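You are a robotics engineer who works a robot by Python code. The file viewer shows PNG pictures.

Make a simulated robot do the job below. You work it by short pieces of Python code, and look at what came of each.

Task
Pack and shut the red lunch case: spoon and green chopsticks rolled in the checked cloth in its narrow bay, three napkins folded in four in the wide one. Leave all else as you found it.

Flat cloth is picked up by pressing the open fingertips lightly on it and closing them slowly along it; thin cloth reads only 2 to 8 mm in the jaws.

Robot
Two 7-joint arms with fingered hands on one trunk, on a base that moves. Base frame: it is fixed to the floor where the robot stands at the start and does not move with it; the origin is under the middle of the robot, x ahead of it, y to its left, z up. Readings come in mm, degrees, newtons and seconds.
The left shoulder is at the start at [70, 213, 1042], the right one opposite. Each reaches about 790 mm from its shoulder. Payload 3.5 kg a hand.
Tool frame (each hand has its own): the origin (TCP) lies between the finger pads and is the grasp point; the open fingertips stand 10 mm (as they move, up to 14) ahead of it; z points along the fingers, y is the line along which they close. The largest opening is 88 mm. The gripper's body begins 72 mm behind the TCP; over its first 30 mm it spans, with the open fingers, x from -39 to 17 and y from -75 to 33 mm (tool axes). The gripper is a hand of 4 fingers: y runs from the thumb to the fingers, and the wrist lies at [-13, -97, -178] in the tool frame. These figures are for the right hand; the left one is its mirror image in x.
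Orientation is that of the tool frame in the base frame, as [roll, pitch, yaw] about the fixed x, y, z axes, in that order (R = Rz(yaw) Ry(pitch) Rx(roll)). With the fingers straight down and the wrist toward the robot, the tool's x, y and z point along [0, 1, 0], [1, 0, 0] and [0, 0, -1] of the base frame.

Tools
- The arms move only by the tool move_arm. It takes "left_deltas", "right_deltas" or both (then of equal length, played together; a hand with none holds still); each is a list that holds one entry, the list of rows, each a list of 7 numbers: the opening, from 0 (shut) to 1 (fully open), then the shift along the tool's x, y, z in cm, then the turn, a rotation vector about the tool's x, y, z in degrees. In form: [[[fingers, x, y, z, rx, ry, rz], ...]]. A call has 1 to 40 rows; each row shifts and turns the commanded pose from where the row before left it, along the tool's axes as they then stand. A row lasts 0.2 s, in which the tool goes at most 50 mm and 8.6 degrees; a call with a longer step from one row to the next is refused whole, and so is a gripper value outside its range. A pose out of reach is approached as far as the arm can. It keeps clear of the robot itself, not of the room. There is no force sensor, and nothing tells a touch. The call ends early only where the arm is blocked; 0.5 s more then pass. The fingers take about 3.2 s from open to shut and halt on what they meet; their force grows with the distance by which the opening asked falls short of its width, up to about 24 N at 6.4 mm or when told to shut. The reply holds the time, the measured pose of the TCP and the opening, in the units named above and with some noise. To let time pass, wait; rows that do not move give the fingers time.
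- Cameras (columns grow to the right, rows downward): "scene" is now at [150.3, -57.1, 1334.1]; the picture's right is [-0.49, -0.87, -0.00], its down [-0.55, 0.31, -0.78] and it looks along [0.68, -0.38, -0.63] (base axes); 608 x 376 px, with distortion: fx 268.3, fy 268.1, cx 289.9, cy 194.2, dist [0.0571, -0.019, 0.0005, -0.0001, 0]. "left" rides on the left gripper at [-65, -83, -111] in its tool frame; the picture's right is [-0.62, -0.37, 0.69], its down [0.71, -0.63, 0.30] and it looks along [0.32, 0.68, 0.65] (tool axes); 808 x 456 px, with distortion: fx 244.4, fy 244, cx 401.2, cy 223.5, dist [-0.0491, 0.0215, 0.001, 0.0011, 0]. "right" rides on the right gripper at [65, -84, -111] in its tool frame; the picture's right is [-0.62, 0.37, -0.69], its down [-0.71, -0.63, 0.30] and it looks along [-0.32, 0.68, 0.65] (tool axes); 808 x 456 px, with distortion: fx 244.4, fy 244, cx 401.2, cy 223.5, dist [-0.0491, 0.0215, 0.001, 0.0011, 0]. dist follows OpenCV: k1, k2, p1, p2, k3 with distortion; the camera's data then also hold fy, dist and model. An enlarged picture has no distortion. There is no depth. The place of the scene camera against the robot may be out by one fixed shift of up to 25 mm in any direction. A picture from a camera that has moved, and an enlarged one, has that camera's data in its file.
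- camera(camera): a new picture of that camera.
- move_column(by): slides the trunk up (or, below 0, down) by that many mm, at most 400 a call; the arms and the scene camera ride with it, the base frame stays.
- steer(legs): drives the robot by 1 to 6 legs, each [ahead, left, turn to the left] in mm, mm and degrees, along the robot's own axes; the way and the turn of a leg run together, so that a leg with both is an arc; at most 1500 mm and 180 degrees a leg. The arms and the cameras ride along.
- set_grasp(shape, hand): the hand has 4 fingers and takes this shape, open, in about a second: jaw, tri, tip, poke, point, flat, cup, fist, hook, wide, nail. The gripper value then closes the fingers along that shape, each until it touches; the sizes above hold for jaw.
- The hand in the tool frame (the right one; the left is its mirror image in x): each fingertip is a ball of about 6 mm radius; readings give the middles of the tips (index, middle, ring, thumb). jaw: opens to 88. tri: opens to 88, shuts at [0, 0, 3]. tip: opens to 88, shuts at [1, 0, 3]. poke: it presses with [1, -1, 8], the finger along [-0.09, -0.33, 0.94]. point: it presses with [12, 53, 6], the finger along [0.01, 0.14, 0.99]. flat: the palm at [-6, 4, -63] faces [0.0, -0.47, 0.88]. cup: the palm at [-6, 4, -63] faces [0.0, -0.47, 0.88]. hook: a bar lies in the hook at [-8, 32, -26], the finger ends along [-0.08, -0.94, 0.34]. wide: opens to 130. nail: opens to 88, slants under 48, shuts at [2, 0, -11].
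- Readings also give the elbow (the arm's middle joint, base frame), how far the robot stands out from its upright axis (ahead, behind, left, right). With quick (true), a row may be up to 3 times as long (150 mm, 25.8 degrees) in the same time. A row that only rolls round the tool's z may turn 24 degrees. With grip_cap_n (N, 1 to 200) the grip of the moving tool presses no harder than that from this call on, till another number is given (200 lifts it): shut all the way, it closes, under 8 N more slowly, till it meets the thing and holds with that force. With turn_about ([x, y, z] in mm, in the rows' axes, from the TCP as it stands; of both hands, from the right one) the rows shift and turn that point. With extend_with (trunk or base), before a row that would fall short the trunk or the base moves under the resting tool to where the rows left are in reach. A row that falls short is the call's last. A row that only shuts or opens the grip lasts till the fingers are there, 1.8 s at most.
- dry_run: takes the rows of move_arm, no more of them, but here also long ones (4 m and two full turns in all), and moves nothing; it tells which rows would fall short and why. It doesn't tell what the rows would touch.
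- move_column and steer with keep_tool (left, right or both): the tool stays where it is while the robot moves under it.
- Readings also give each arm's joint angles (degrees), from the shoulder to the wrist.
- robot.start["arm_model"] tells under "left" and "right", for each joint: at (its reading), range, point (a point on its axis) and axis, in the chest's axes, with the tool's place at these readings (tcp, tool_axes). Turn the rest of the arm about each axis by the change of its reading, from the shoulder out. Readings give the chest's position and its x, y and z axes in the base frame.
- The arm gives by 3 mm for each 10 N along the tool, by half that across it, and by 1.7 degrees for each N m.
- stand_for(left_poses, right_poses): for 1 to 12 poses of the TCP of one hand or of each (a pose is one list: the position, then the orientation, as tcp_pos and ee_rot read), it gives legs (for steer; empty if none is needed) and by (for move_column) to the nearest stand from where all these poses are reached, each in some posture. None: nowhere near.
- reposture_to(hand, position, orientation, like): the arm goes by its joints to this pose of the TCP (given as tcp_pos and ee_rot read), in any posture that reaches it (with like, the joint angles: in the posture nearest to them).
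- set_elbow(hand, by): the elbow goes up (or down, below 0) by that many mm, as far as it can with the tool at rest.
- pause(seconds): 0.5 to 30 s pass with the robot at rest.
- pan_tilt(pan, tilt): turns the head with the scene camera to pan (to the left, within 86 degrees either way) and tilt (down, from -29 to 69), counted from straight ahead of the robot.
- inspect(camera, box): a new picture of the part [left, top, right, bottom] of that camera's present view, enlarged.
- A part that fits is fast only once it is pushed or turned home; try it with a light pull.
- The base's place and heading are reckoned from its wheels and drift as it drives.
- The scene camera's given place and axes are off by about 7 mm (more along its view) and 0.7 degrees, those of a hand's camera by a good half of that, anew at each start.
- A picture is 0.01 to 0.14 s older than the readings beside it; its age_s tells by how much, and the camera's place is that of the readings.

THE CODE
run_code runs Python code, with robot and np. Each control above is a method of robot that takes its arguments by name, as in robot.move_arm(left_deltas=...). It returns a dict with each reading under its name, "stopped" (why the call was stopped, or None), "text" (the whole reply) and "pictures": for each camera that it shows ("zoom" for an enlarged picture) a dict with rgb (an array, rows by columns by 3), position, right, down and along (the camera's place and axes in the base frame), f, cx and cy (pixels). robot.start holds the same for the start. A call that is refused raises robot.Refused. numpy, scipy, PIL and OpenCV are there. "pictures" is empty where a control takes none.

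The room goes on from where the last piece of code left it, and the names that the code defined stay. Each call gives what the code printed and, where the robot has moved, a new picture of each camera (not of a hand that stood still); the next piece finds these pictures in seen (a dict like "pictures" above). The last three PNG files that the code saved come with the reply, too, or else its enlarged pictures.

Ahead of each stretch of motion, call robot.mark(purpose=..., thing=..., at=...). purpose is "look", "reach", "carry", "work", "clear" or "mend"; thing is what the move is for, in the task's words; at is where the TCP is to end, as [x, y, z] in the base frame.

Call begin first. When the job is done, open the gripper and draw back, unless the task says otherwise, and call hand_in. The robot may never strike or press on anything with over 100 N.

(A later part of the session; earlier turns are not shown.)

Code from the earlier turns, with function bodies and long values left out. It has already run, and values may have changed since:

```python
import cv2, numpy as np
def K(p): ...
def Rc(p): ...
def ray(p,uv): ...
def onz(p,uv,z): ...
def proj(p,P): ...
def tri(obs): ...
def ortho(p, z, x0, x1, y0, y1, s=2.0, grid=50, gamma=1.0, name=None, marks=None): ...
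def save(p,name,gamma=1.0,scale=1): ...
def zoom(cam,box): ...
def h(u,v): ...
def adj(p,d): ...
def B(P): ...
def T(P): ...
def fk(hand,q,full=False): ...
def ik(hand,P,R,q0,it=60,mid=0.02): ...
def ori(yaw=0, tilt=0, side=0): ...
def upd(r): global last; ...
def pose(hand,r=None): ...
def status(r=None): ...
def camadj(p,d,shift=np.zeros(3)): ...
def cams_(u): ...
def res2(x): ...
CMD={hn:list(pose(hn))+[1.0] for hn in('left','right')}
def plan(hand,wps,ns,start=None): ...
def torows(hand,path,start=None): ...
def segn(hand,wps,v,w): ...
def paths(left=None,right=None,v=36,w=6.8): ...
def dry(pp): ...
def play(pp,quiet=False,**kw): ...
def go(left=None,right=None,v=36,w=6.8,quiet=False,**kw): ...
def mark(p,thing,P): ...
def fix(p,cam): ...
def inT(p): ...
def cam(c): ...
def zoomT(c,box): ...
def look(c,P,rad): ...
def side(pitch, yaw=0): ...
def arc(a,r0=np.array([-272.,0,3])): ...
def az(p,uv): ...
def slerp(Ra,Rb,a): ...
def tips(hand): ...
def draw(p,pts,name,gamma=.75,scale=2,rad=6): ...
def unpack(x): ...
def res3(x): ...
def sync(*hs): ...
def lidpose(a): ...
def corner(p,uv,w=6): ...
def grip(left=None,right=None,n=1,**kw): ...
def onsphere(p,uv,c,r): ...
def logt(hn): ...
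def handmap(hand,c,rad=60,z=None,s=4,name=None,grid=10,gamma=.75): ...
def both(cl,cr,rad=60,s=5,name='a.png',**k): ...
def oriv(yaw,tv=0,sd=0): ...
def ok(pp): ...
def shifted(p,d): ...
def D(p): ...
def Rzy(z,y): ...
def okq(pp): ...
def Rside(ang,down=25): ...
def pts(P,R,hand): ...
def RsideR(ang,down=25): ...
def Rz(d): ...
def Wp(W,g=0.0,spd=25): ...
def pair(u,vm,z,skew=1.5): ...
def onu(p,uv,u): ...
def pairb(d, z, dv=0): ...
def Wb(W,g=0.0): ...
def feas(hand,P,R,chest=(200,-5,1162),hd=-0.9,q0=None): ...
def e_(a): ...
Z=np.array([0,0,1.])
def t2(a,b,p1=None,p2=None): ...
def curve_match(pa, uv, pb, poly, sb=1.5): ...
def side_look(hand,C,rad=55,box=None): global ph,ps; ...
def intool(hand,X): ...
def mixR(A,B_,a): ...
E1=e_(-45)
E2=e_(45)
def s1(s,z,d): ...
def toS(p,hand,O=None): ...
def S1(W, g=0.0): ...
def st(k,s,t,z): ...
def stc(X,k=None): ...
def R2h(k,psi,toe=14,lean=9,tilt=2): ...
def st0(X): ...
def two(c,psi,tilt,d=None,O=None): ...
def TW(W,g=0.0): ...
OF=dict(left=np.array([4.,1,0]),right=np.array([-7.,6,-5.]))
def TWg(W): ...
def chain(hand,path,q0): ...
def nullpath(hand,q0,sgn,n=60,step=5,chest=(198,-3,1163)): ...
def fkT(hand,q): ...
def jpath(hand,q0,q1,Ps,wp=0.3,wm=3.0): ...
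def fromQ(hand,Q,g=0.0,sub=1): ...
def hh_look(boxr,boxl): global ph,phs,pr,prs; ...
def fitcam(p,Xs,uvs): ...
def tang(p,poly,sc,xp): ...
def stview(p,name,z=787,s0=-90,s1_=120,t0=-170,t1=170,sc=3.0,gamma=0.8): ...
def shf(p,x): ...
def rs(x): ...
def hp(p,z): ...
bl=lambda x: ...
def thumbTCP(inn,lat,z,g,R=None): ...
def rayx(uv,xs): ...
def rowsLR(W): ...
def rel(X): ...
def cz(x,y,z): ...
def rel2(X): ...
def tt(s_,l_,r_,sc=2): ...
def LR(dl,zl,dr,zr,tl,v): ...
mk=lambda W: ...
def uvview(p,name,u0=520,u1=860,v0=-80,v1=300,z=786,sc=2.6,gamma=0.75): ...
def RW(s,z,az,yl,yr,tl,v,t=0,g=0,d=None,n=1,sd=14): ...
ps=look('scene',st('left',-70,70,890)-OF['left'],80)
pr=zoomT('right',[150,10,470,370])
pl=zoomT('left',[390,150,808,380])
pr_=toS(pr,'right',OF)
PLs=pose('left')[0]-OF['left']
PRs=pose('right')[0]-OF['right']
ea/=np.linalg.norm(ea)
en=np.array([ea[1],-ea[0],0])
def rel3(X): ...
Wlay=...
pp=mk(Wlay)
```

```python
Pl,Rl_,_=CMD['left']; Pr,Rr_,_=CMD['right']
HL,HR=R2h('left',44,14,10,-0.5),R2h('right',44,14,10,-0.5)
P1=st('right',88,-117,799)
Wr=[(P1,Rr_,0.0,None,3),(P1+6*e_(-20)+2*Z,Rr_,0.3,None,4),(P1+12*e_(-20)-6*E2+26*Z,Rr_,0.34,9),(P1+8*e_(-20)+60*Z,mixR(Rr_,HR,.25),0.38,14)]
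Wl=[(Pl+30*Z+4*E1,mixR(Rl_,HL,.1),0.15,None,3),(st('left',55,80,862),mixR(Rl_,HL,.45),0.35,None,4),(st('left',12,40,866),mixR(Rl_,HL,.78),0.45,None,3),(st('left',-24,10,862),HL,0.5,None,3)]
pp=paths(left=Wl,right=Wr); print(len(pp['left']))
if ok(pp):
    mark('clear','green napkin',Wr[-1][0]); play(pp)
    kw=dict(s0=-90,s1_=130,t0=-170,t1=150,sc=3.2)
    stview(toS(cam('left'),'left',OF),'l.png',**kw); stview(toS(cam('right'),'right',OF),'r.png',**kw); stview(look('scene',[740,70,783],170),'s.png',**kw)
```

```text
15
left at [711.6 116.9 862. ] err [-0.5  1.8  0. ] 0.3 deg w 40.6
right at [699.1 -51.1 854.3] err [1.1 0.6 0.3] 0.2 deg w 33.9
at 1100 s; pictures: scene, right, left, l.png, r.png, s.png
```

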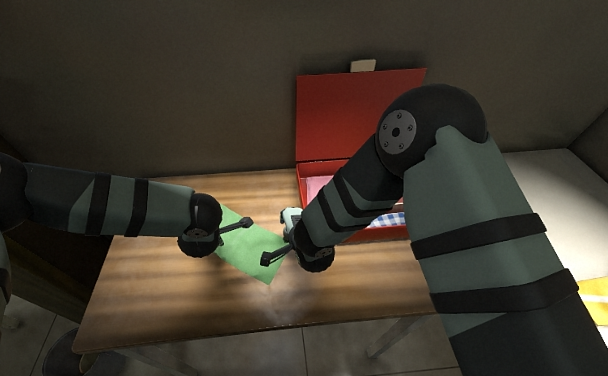

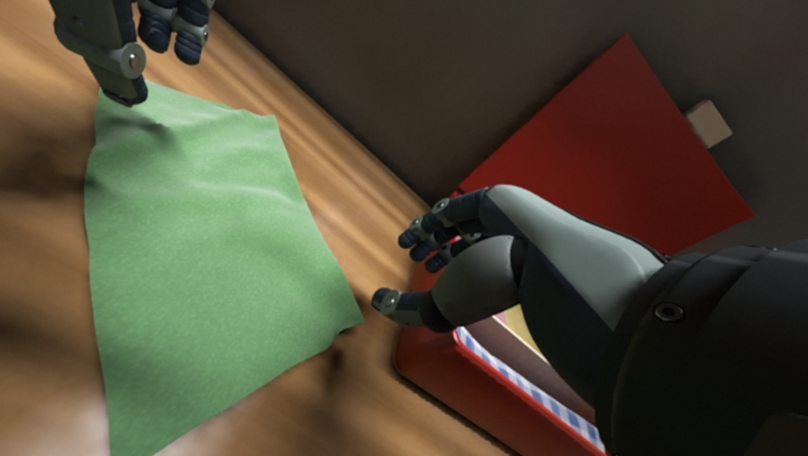

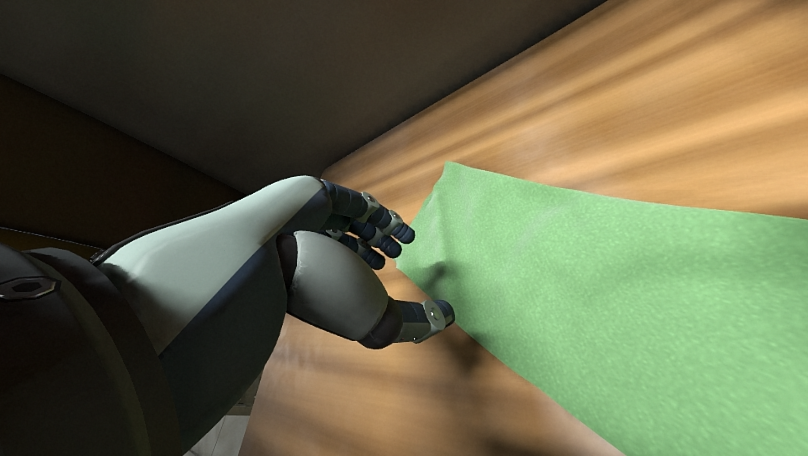

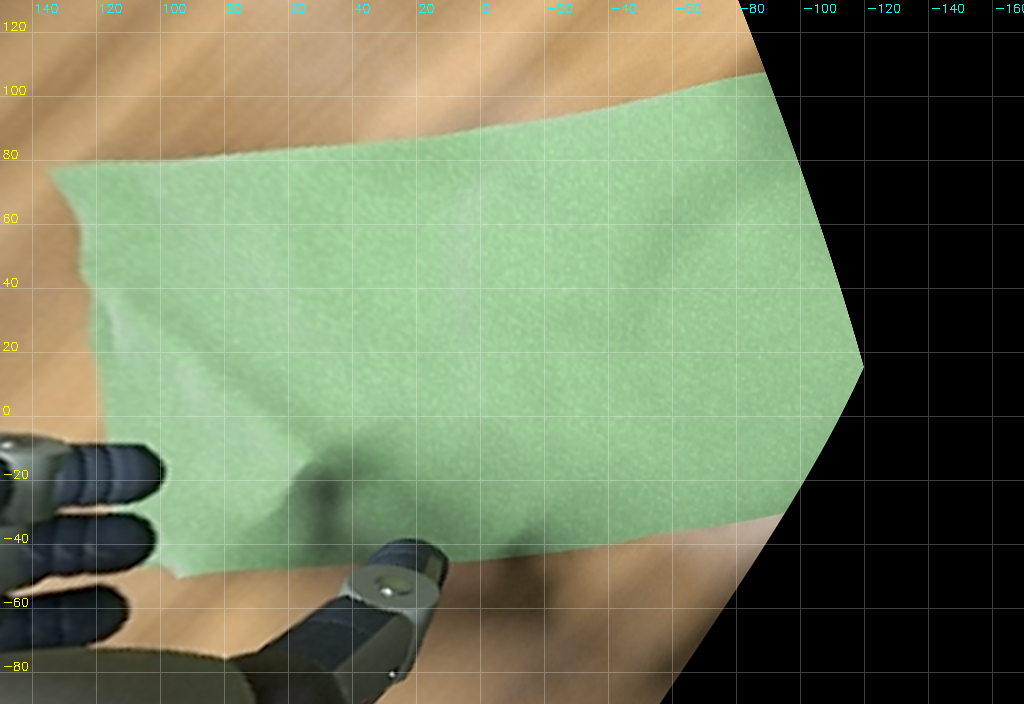

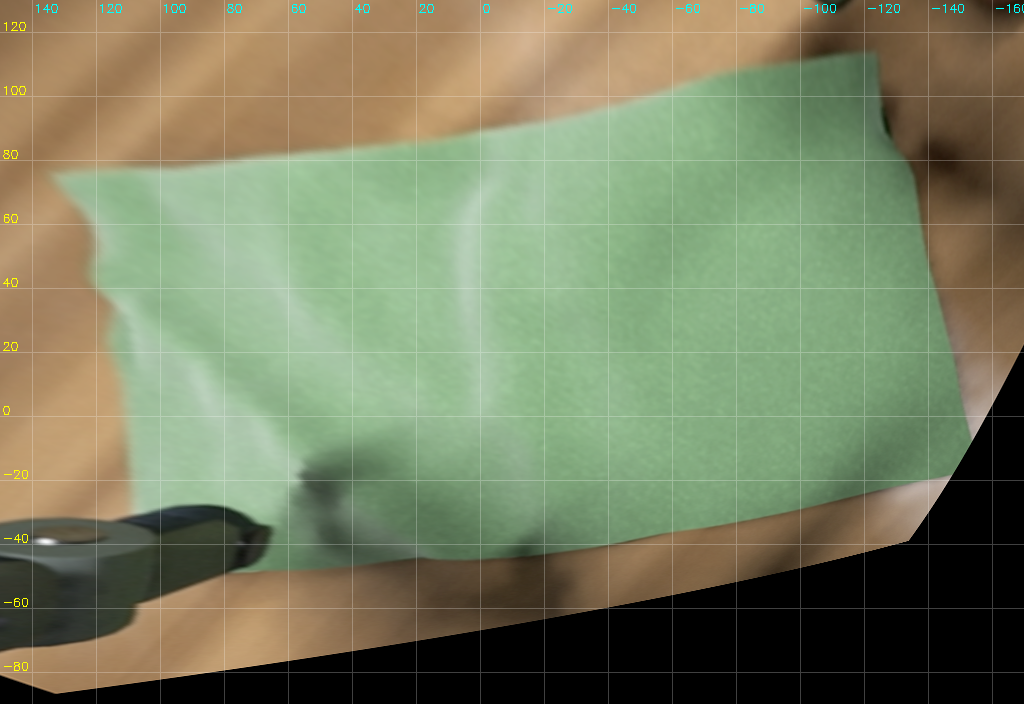

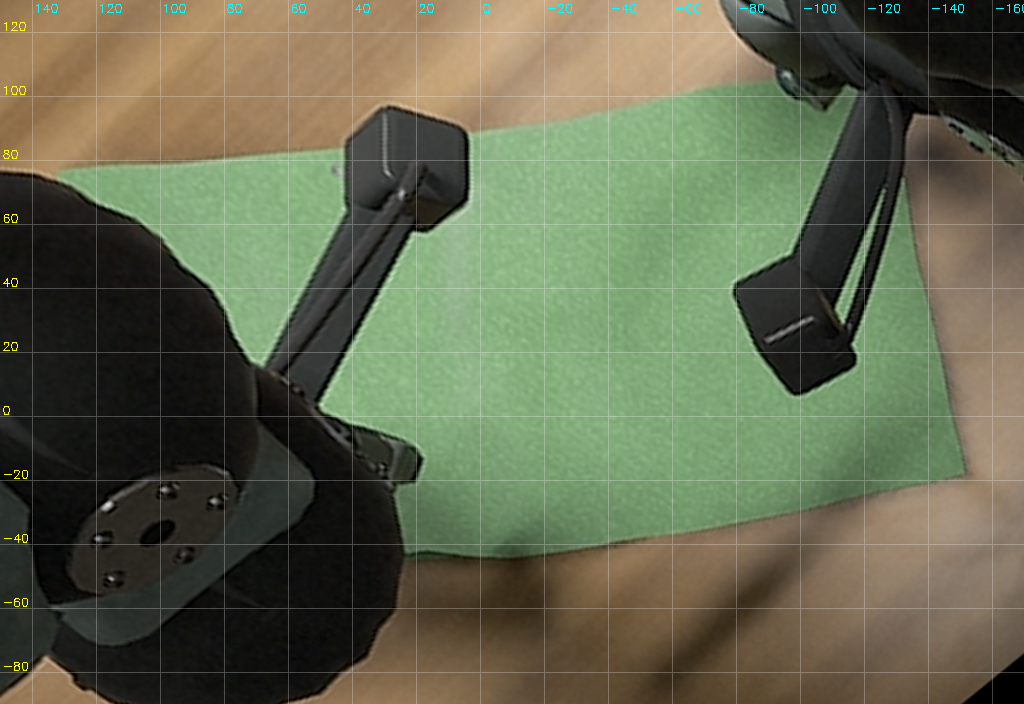

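```python
def tipz(k,R,g):
    m=1 if k=='right' else -1; y=44*g+6.3
    return [round(float((R@np.array([m*x,yy,z]))[2]),1) for x,yy,z in[(5,y,3.2),(-9,y,3.9),(-23,y,0.9),(0,-y,2.2)]]
print(tips('left')-pose('left')[0],tipz('left',CMD['left'][1],.5))
HL,HR=R2h('left',52,14,8,1.5),R2h('right',50,14,8,1.5)
print(tipz('left',HL,.55),tipz('right',HR,.48),tipz('left',R2h('left',41,14,10,-.5),.5),tipz('right',R2h('right',41,14,10,-.5),.45))
PR=st('right',64,0,791.6); PL=st('left',-21,-15,790)
Wr=[(st('right',76,-50,850),mixR(CMD['right'][1],HR,.7),0.45,20),(PR+26*Z,HR,0.48,16),(PR+10*Z,HR,0.48,9),(PR,HR,0.48,None,3)]
Wl=[(st('left',-26,-2,852),mixR(CMD['left'][1],HL,.6),0.52,20),(PL+42*Z-4*E1,HL,0.55,16),(PL+37*Z-2*E1,HL,0.55,9),(PL+35*Z-2*E1,HL,0.55,None,3)]
pp=paths(left=Wl,right=Wr); print(len(pp['left']))
if ok(pp):
    mark('reach','green napkin middle',PR); play(pp); print(tips('right'))
    go(right=[(PR,HR,0.0,None,10),(PR,HR,0.0,None,3)],grip_cap_n=14); print(tips('right'))
    save(cam('left'),'l.png',0.7,1.5); save(zoomT('right',[220,120,500,380]),'r.png',0.6,1.5)
```

```text
[[ 26.2   9.4  -2.6]
 [ 20.1  21.1  -4.7]
 [ 12.5  33.5  -2.8]
 [-23.5 -14.9  -4.4]] [-1.3, -4.4, -3.9, -3.1]
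[-0.7, -3.2, -2.0, -4.0] [-0.9, -3.4, -2.2, -3.8] [-1.3, -4.4, -3.9, -3.1] [-1.4, -4.5, -3.9, -3.0]
16
left at [694.3  97.2 824.8] err [-0.8  0.5 -0.2] 0.2 deg w 47.6
right at [757.5  51.3 787.8] err [1.2 0.5 1.2] 0.2 deg w 42.1
[[764.9  77.6 787.2]
 [777.4  71.8 784.8]
 [789.7  65.1 786.6]
 [745.1  26.7 784.4]]
right at [757.3  50.8 786.8] err [1.1 0.1 0.2] 0.2 deg w 7.4
[[755.8  60.3 786.2]
 [769.1  54.7 784.1]
 [780.3  45.5 784. ]
 [757.3  51.3 788.1]]
at 1108 s; pictures: scene, right, left, l.png, r.png
```

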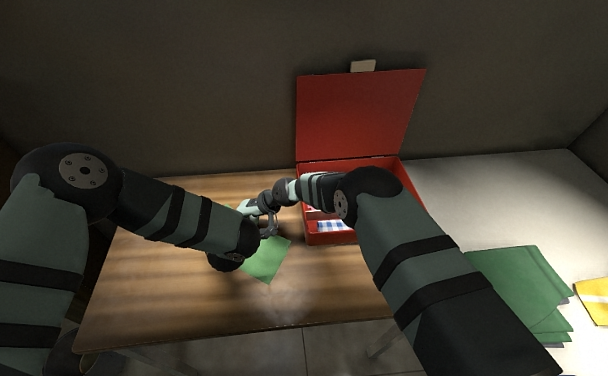

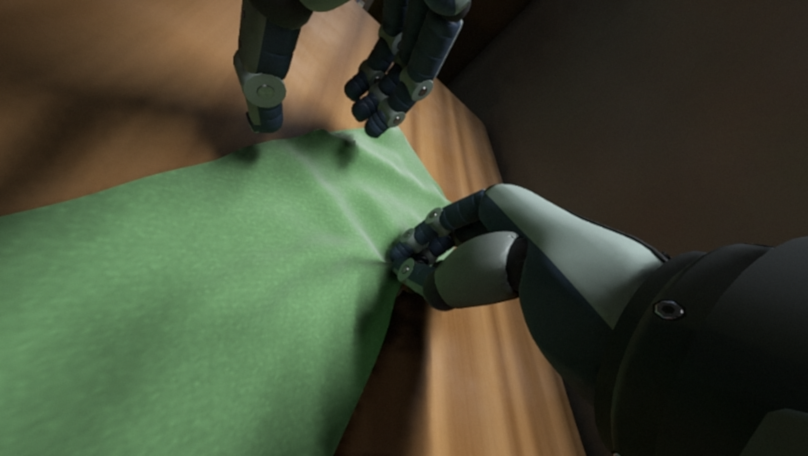

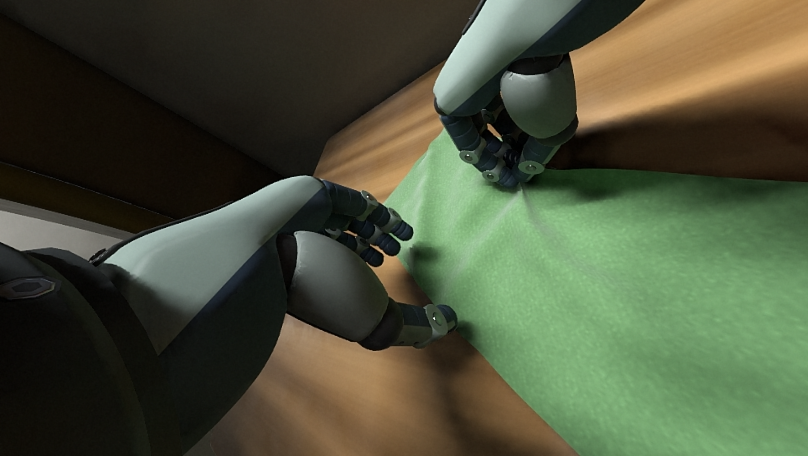

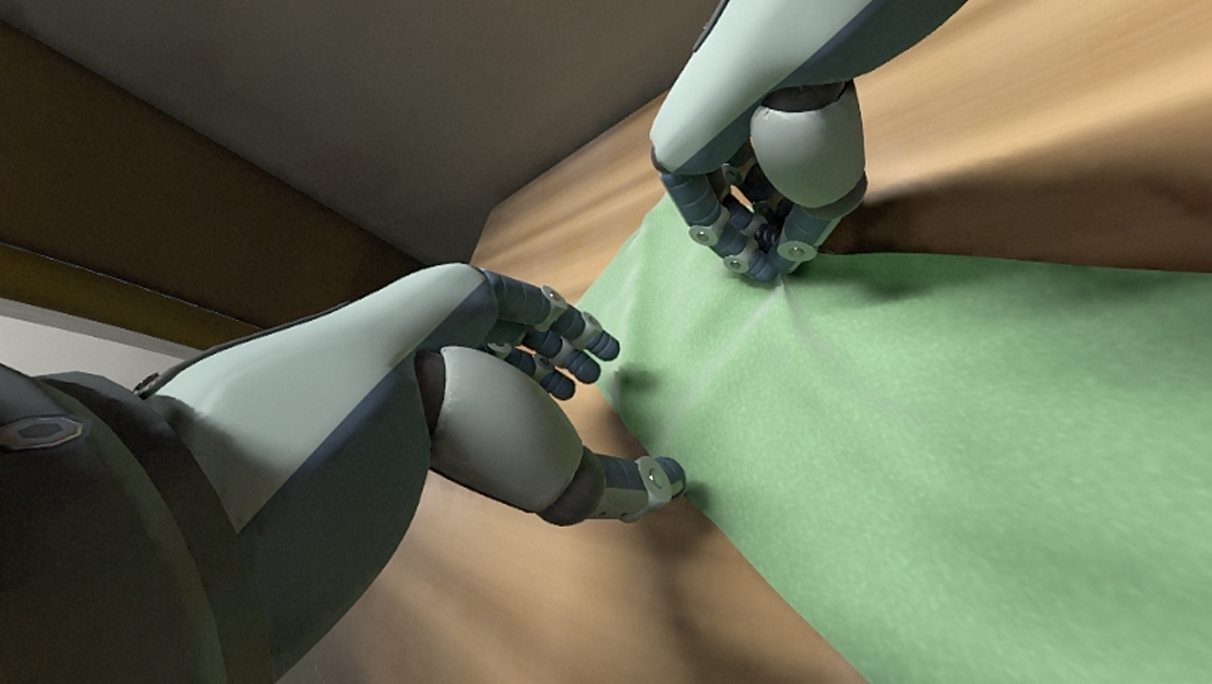

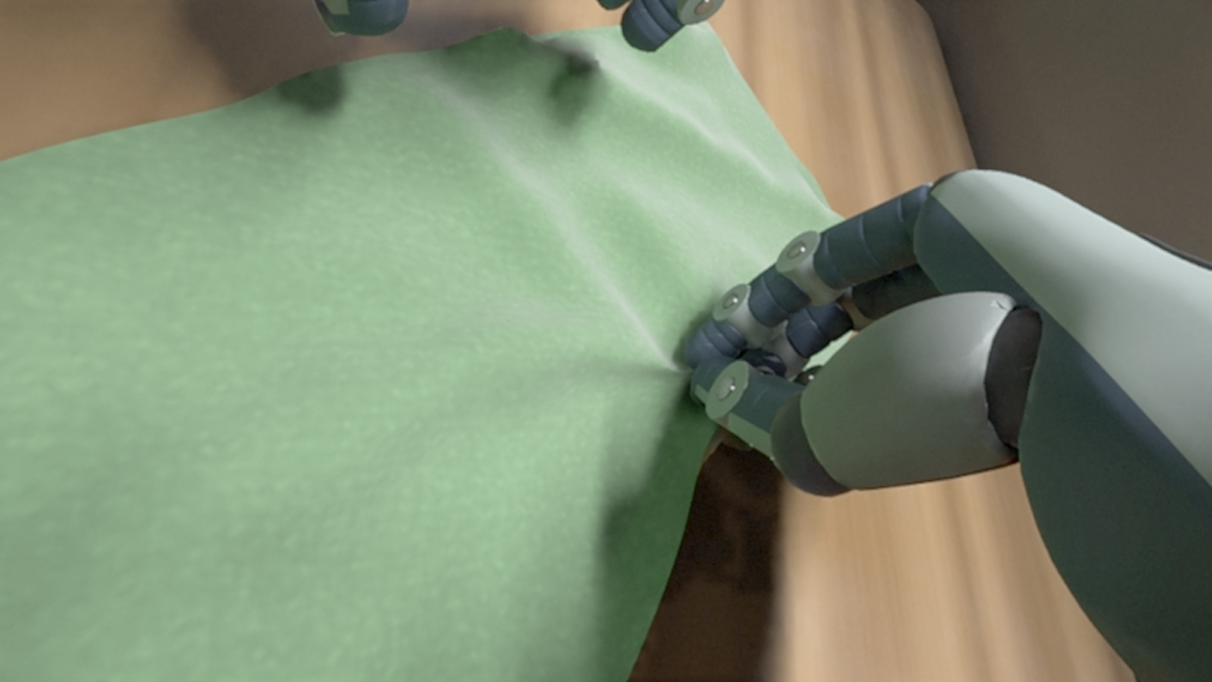

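```python
save(zoomT('left',[470,130,590,215]),'l0.png',0.5,1.5)
stview(toS(cam('left'),'left',OF),'l.png',**kw); stview(look('scene',[740,70,783],170),'s.png',**kw)
```

```text
at 1108 s; pictures: l0.png, l.png, s.png
```

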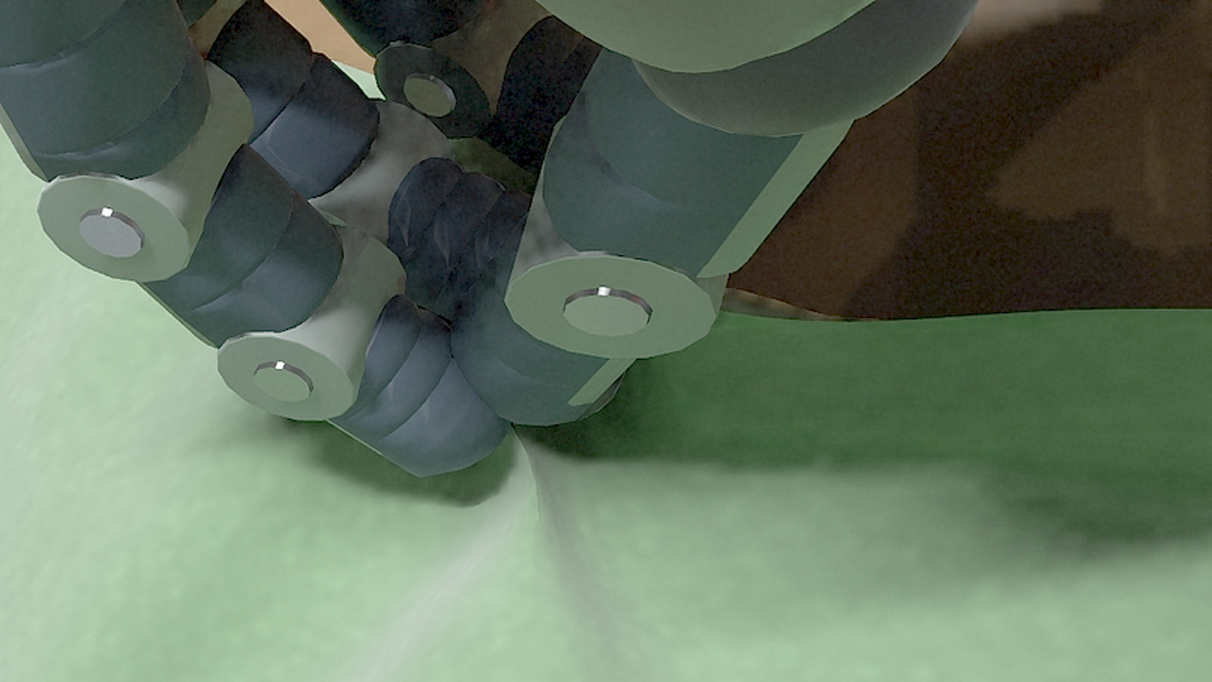

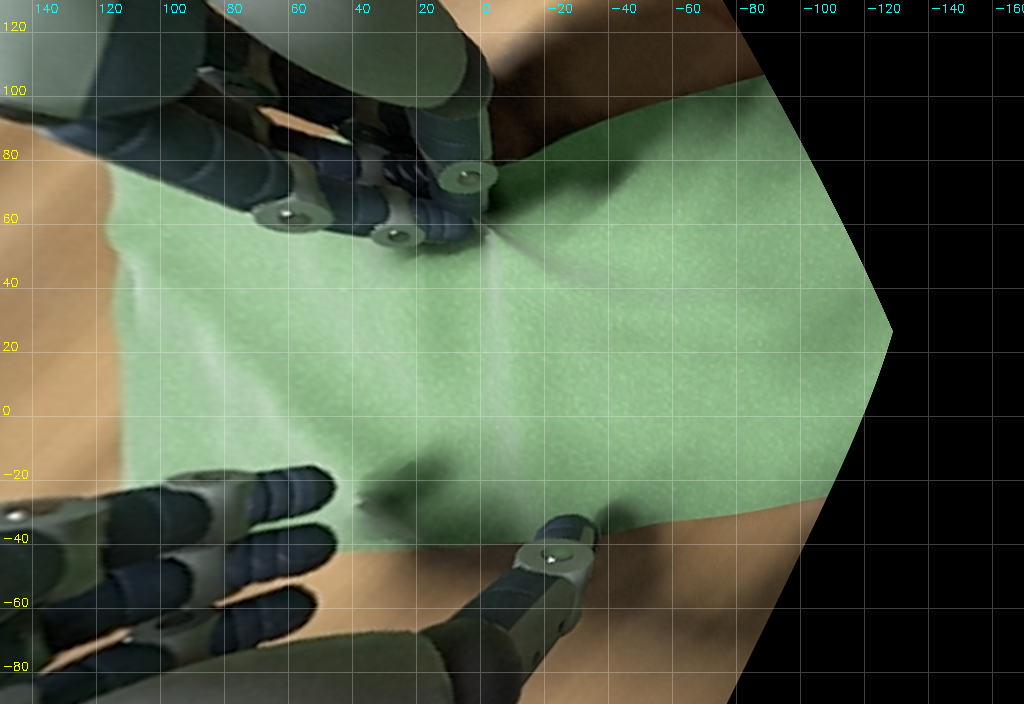

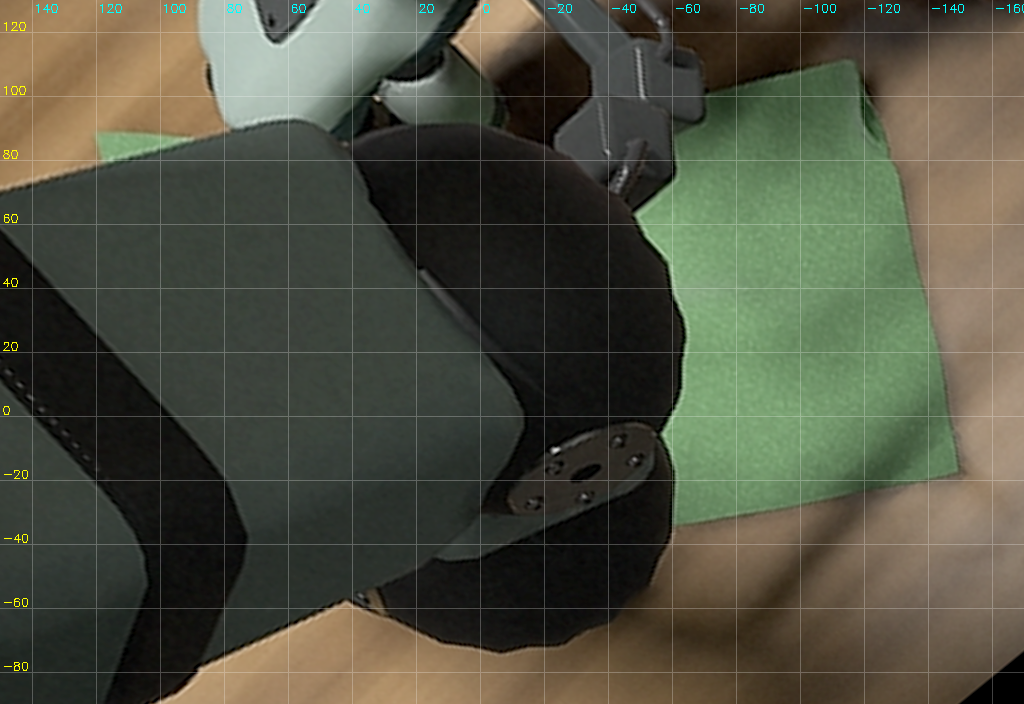

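```python
mark('work','green napkin (second fold)',PR+22*Z)
go(right=[(PR+22*Z,HR,0.0,6)]); print(tips('right'))
save(zoomT('left',[370,100,680,380]),'l0.png',0.6,1.5); save(zoomT('right',[220,120,500,380]),'r.png',0.6,1.5)
stview(toS(cam('left'),'left',OF),'l.png',**kw)
```

```text
right at [757.   50.8 808.7] err [0.8 0.  0.1] 0.3 deg w 2.7
[[754.1  56.5 807.7]
 [768.7  52.2 805.6]
 [778.7  44.2 805.8]
 [758.2  53.5 809.8]]
at 1109 s; pictures: scene, right, l0.png, r.png, l.png
```

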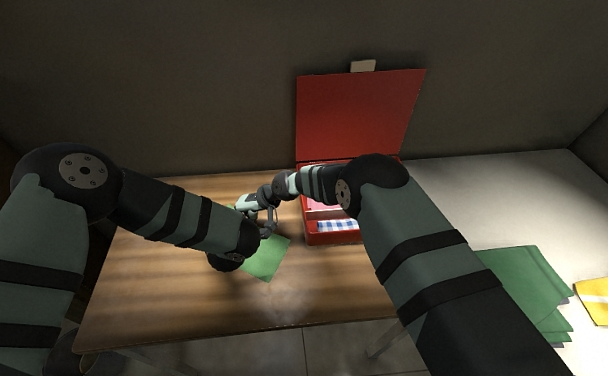

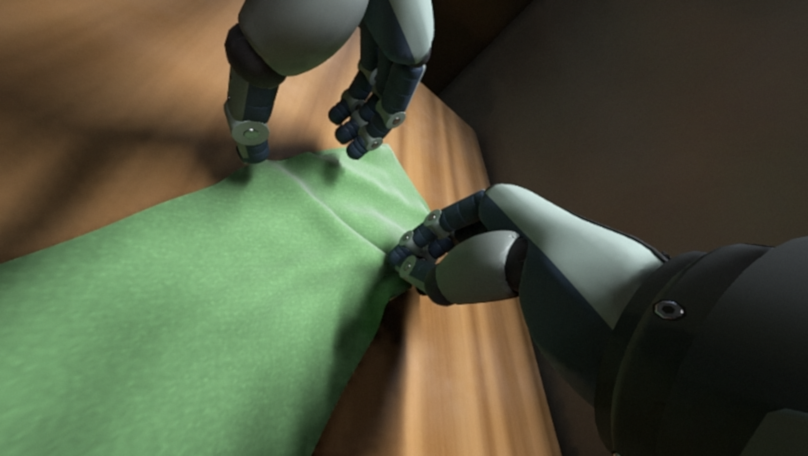

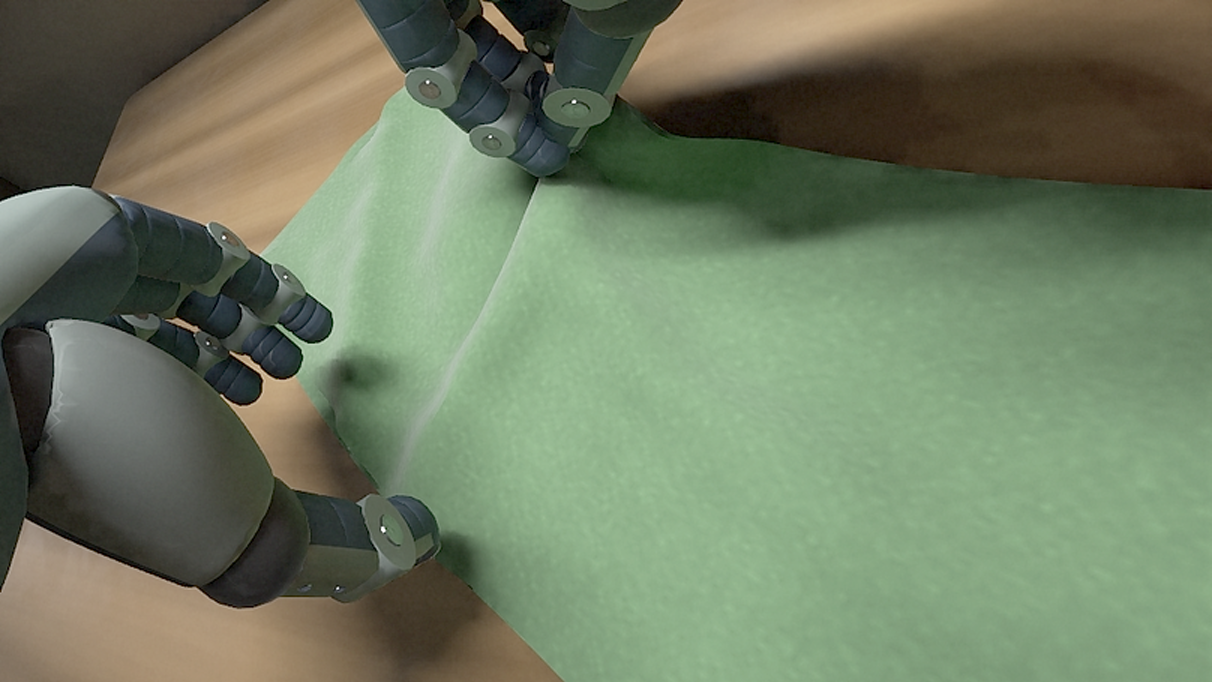

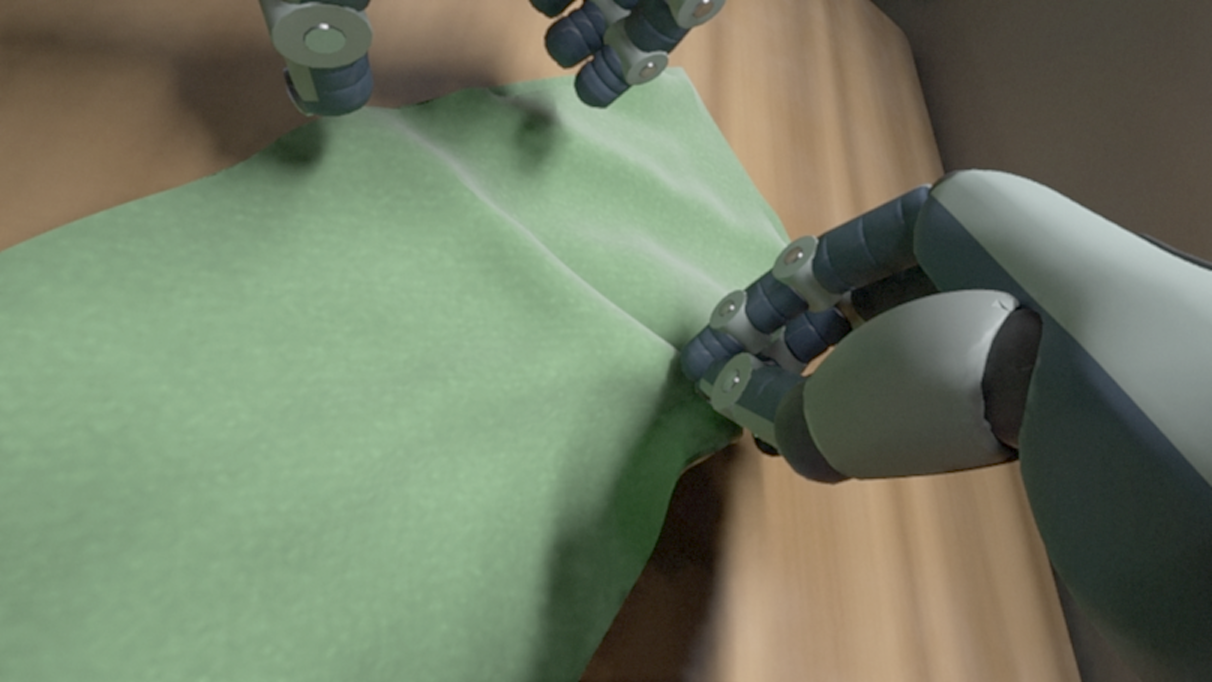

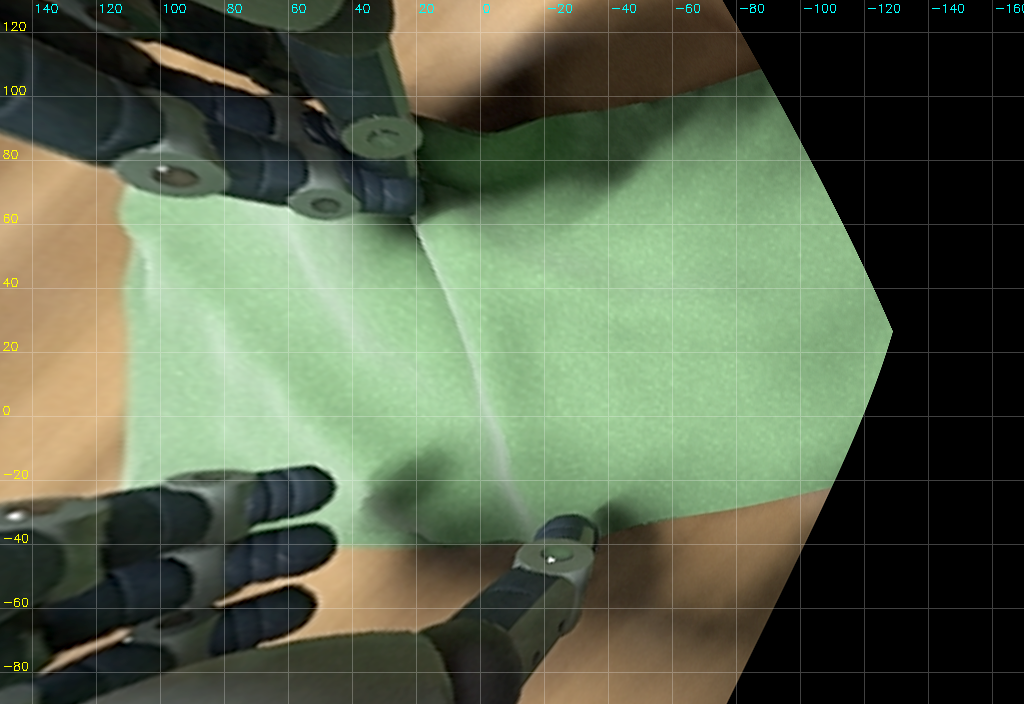

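```python
HL=R2h('left',53,14,10,1.2); PL=st('left',-14,-15,790)
print(tipz('left',HL,.56))
cl=PL-OF['left']+HL@[-65,-83,-111]; cr=CMD['right'][0]-OF['right']+HR@[65,-84,-111]; print('camera gap',np.linalg.norm(cl-cr),(cl-cr).round(0))
a1,b1=two([0,0,0],41,0,80.2); print('earlier',np.linalg.norm(a1[0]-OF['left']+a1[1]@[-65,-83,-111]-(b1[0]-OF['right']+b1[1]@[65,-84,-111])))
pp=paths(left=[(PL+12*Z,HL,0.56,9),(PL,HL,0.56,None,3)])
if ok(pp):
    mark('reach','green napkin middle',PL); play(pp); print(tips('left'))
    go(left=[(PL,HL,0.0,None,12),(PL,HL,0.0,None,3)],grip_cap_n=14); print(tips('left'))
    save(zoomT('left',[370,100,680,380]),'l0.png',0.6,1.5); save(zoomT('right',[220,120,460,320]),'r.png',0.6,1.5)
    stview(look('scene',[740,70,783],170),'s.png',**kw)
```

```text
[-0.4, -3.4, -2.7, -4.1]
camera gap 33.02841055496746 [-22.  11. -22.]
earlier 34.328693773644325
left at [701.4  90.8 793.7] err [-0.1  0.5  3.7] 0.2 deg w 48.4
[[727.6 105.5 793.2]
 [719.5 116.6 791.6]
 [711.4 128.1 791.6]
 [677.1  71.4 790.2]]
left at [702.   91.3 791.7] err [0.5 1.  1.7] 0.4 deg w 10.5
[[713.1  92.6 791. ]
 [704.3 104.1 788.9]
 [693.5 113.4 788.8]
 [700.9  89.6 792.4]]
at 1116 s; pictures: scene, left, l0.png, r.png, s.png
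```

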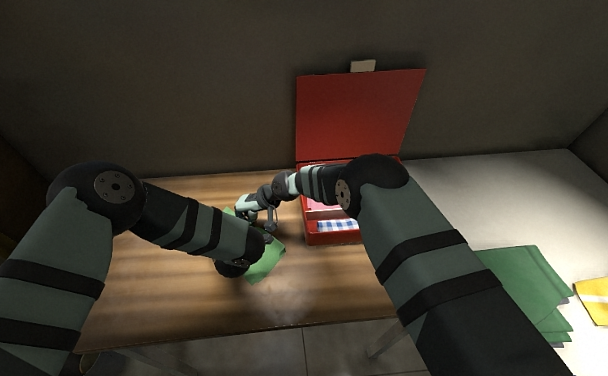

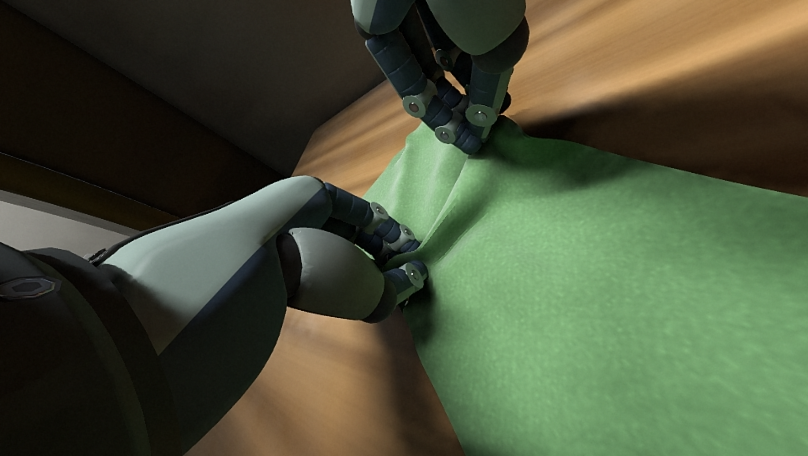

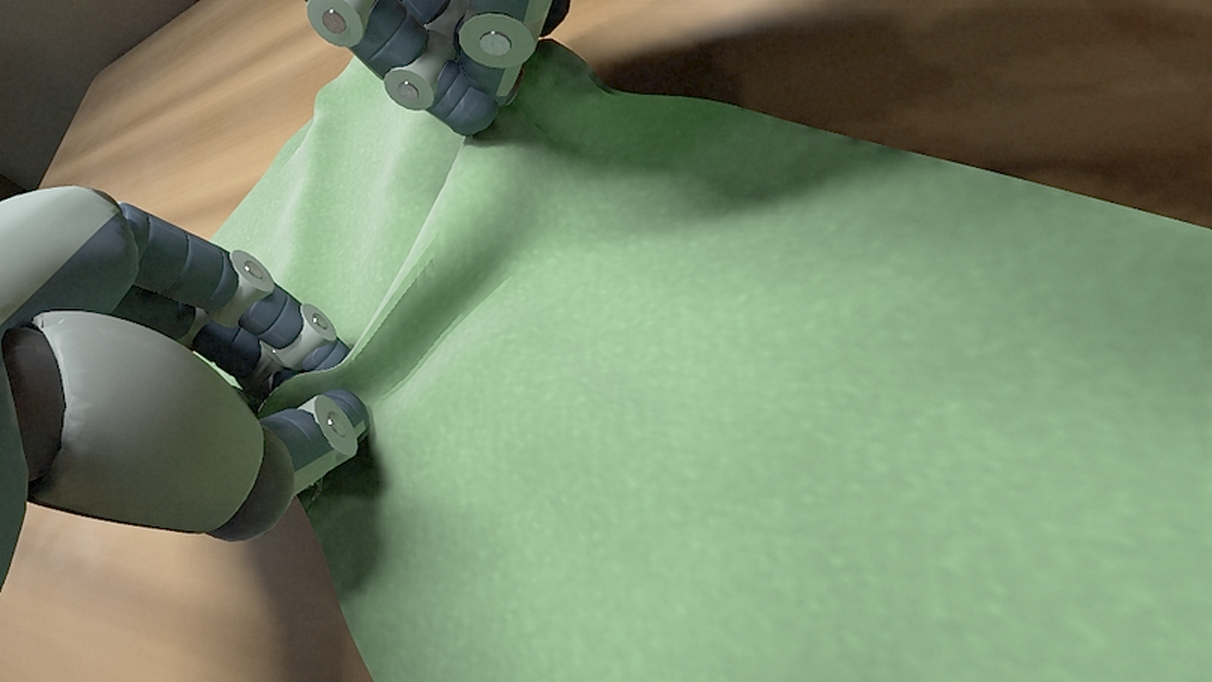

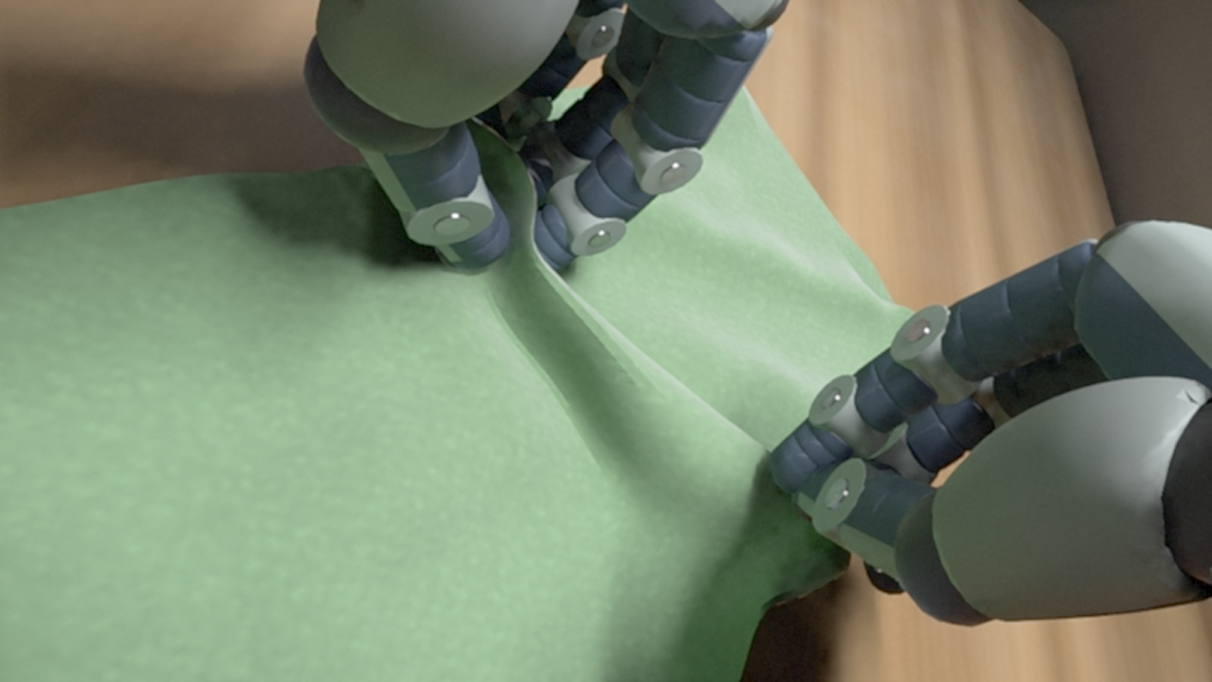

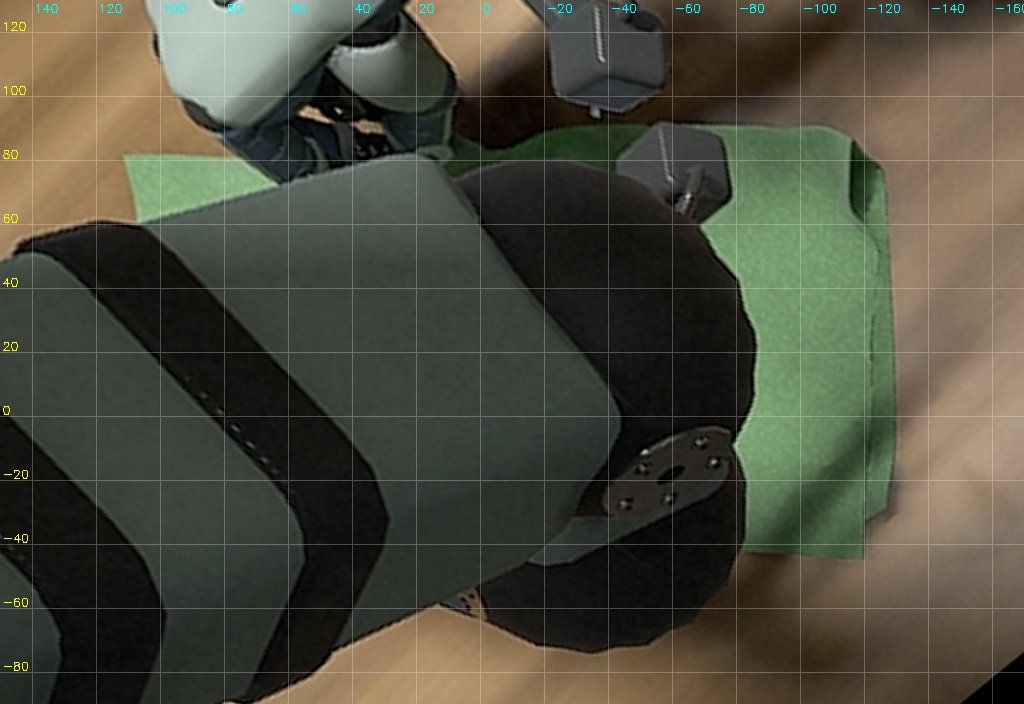

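```python
HR=R2h('right',51,14,10,1.0); PR2=st('right',65,-2,792.2)
mark('mend','green napkin middle',PR2)
go(right=[(PR2+19*Z,HR,0.3,None,5),(PR2,HR,0.36,5)]); print(tips('right'))
go(right=[(PR2,HR,0.0,None,8),(PR2,HR,0.0,None,3)],grip_cap_n=14); print(tips('right'))
save(zoomT('left',[370,100,680,380]),'l0.png',0.6,1.5); save(zoomT('right',[220,120,480,340]),'r.png',0.6,1.5)
stview(look('scene',[740,70,783],170),'s.png',**kw)
```

```text
right at [756.9  49.3 787.7] err [1.3 0.7 0.5] 0.2 deg w 29.2
[[760.7  70.5 786.9]
 [774.2  65.8 784.7]
 [787.9  58.6 785.2]
 [748.2  30.6 783.1]]
right at [756.9  49.1 787.9] err [1.4 0.5 0.7] 0.2 deg w 7.4
[[755.4  60.5 786.2]
 [768.7  52.5 784.8]
 [779.4  43.6 783.5]
 [754.8  45.5 787.8]]
at 1125 s; pictures: scene, right, l0.png, r.png, s.png
```

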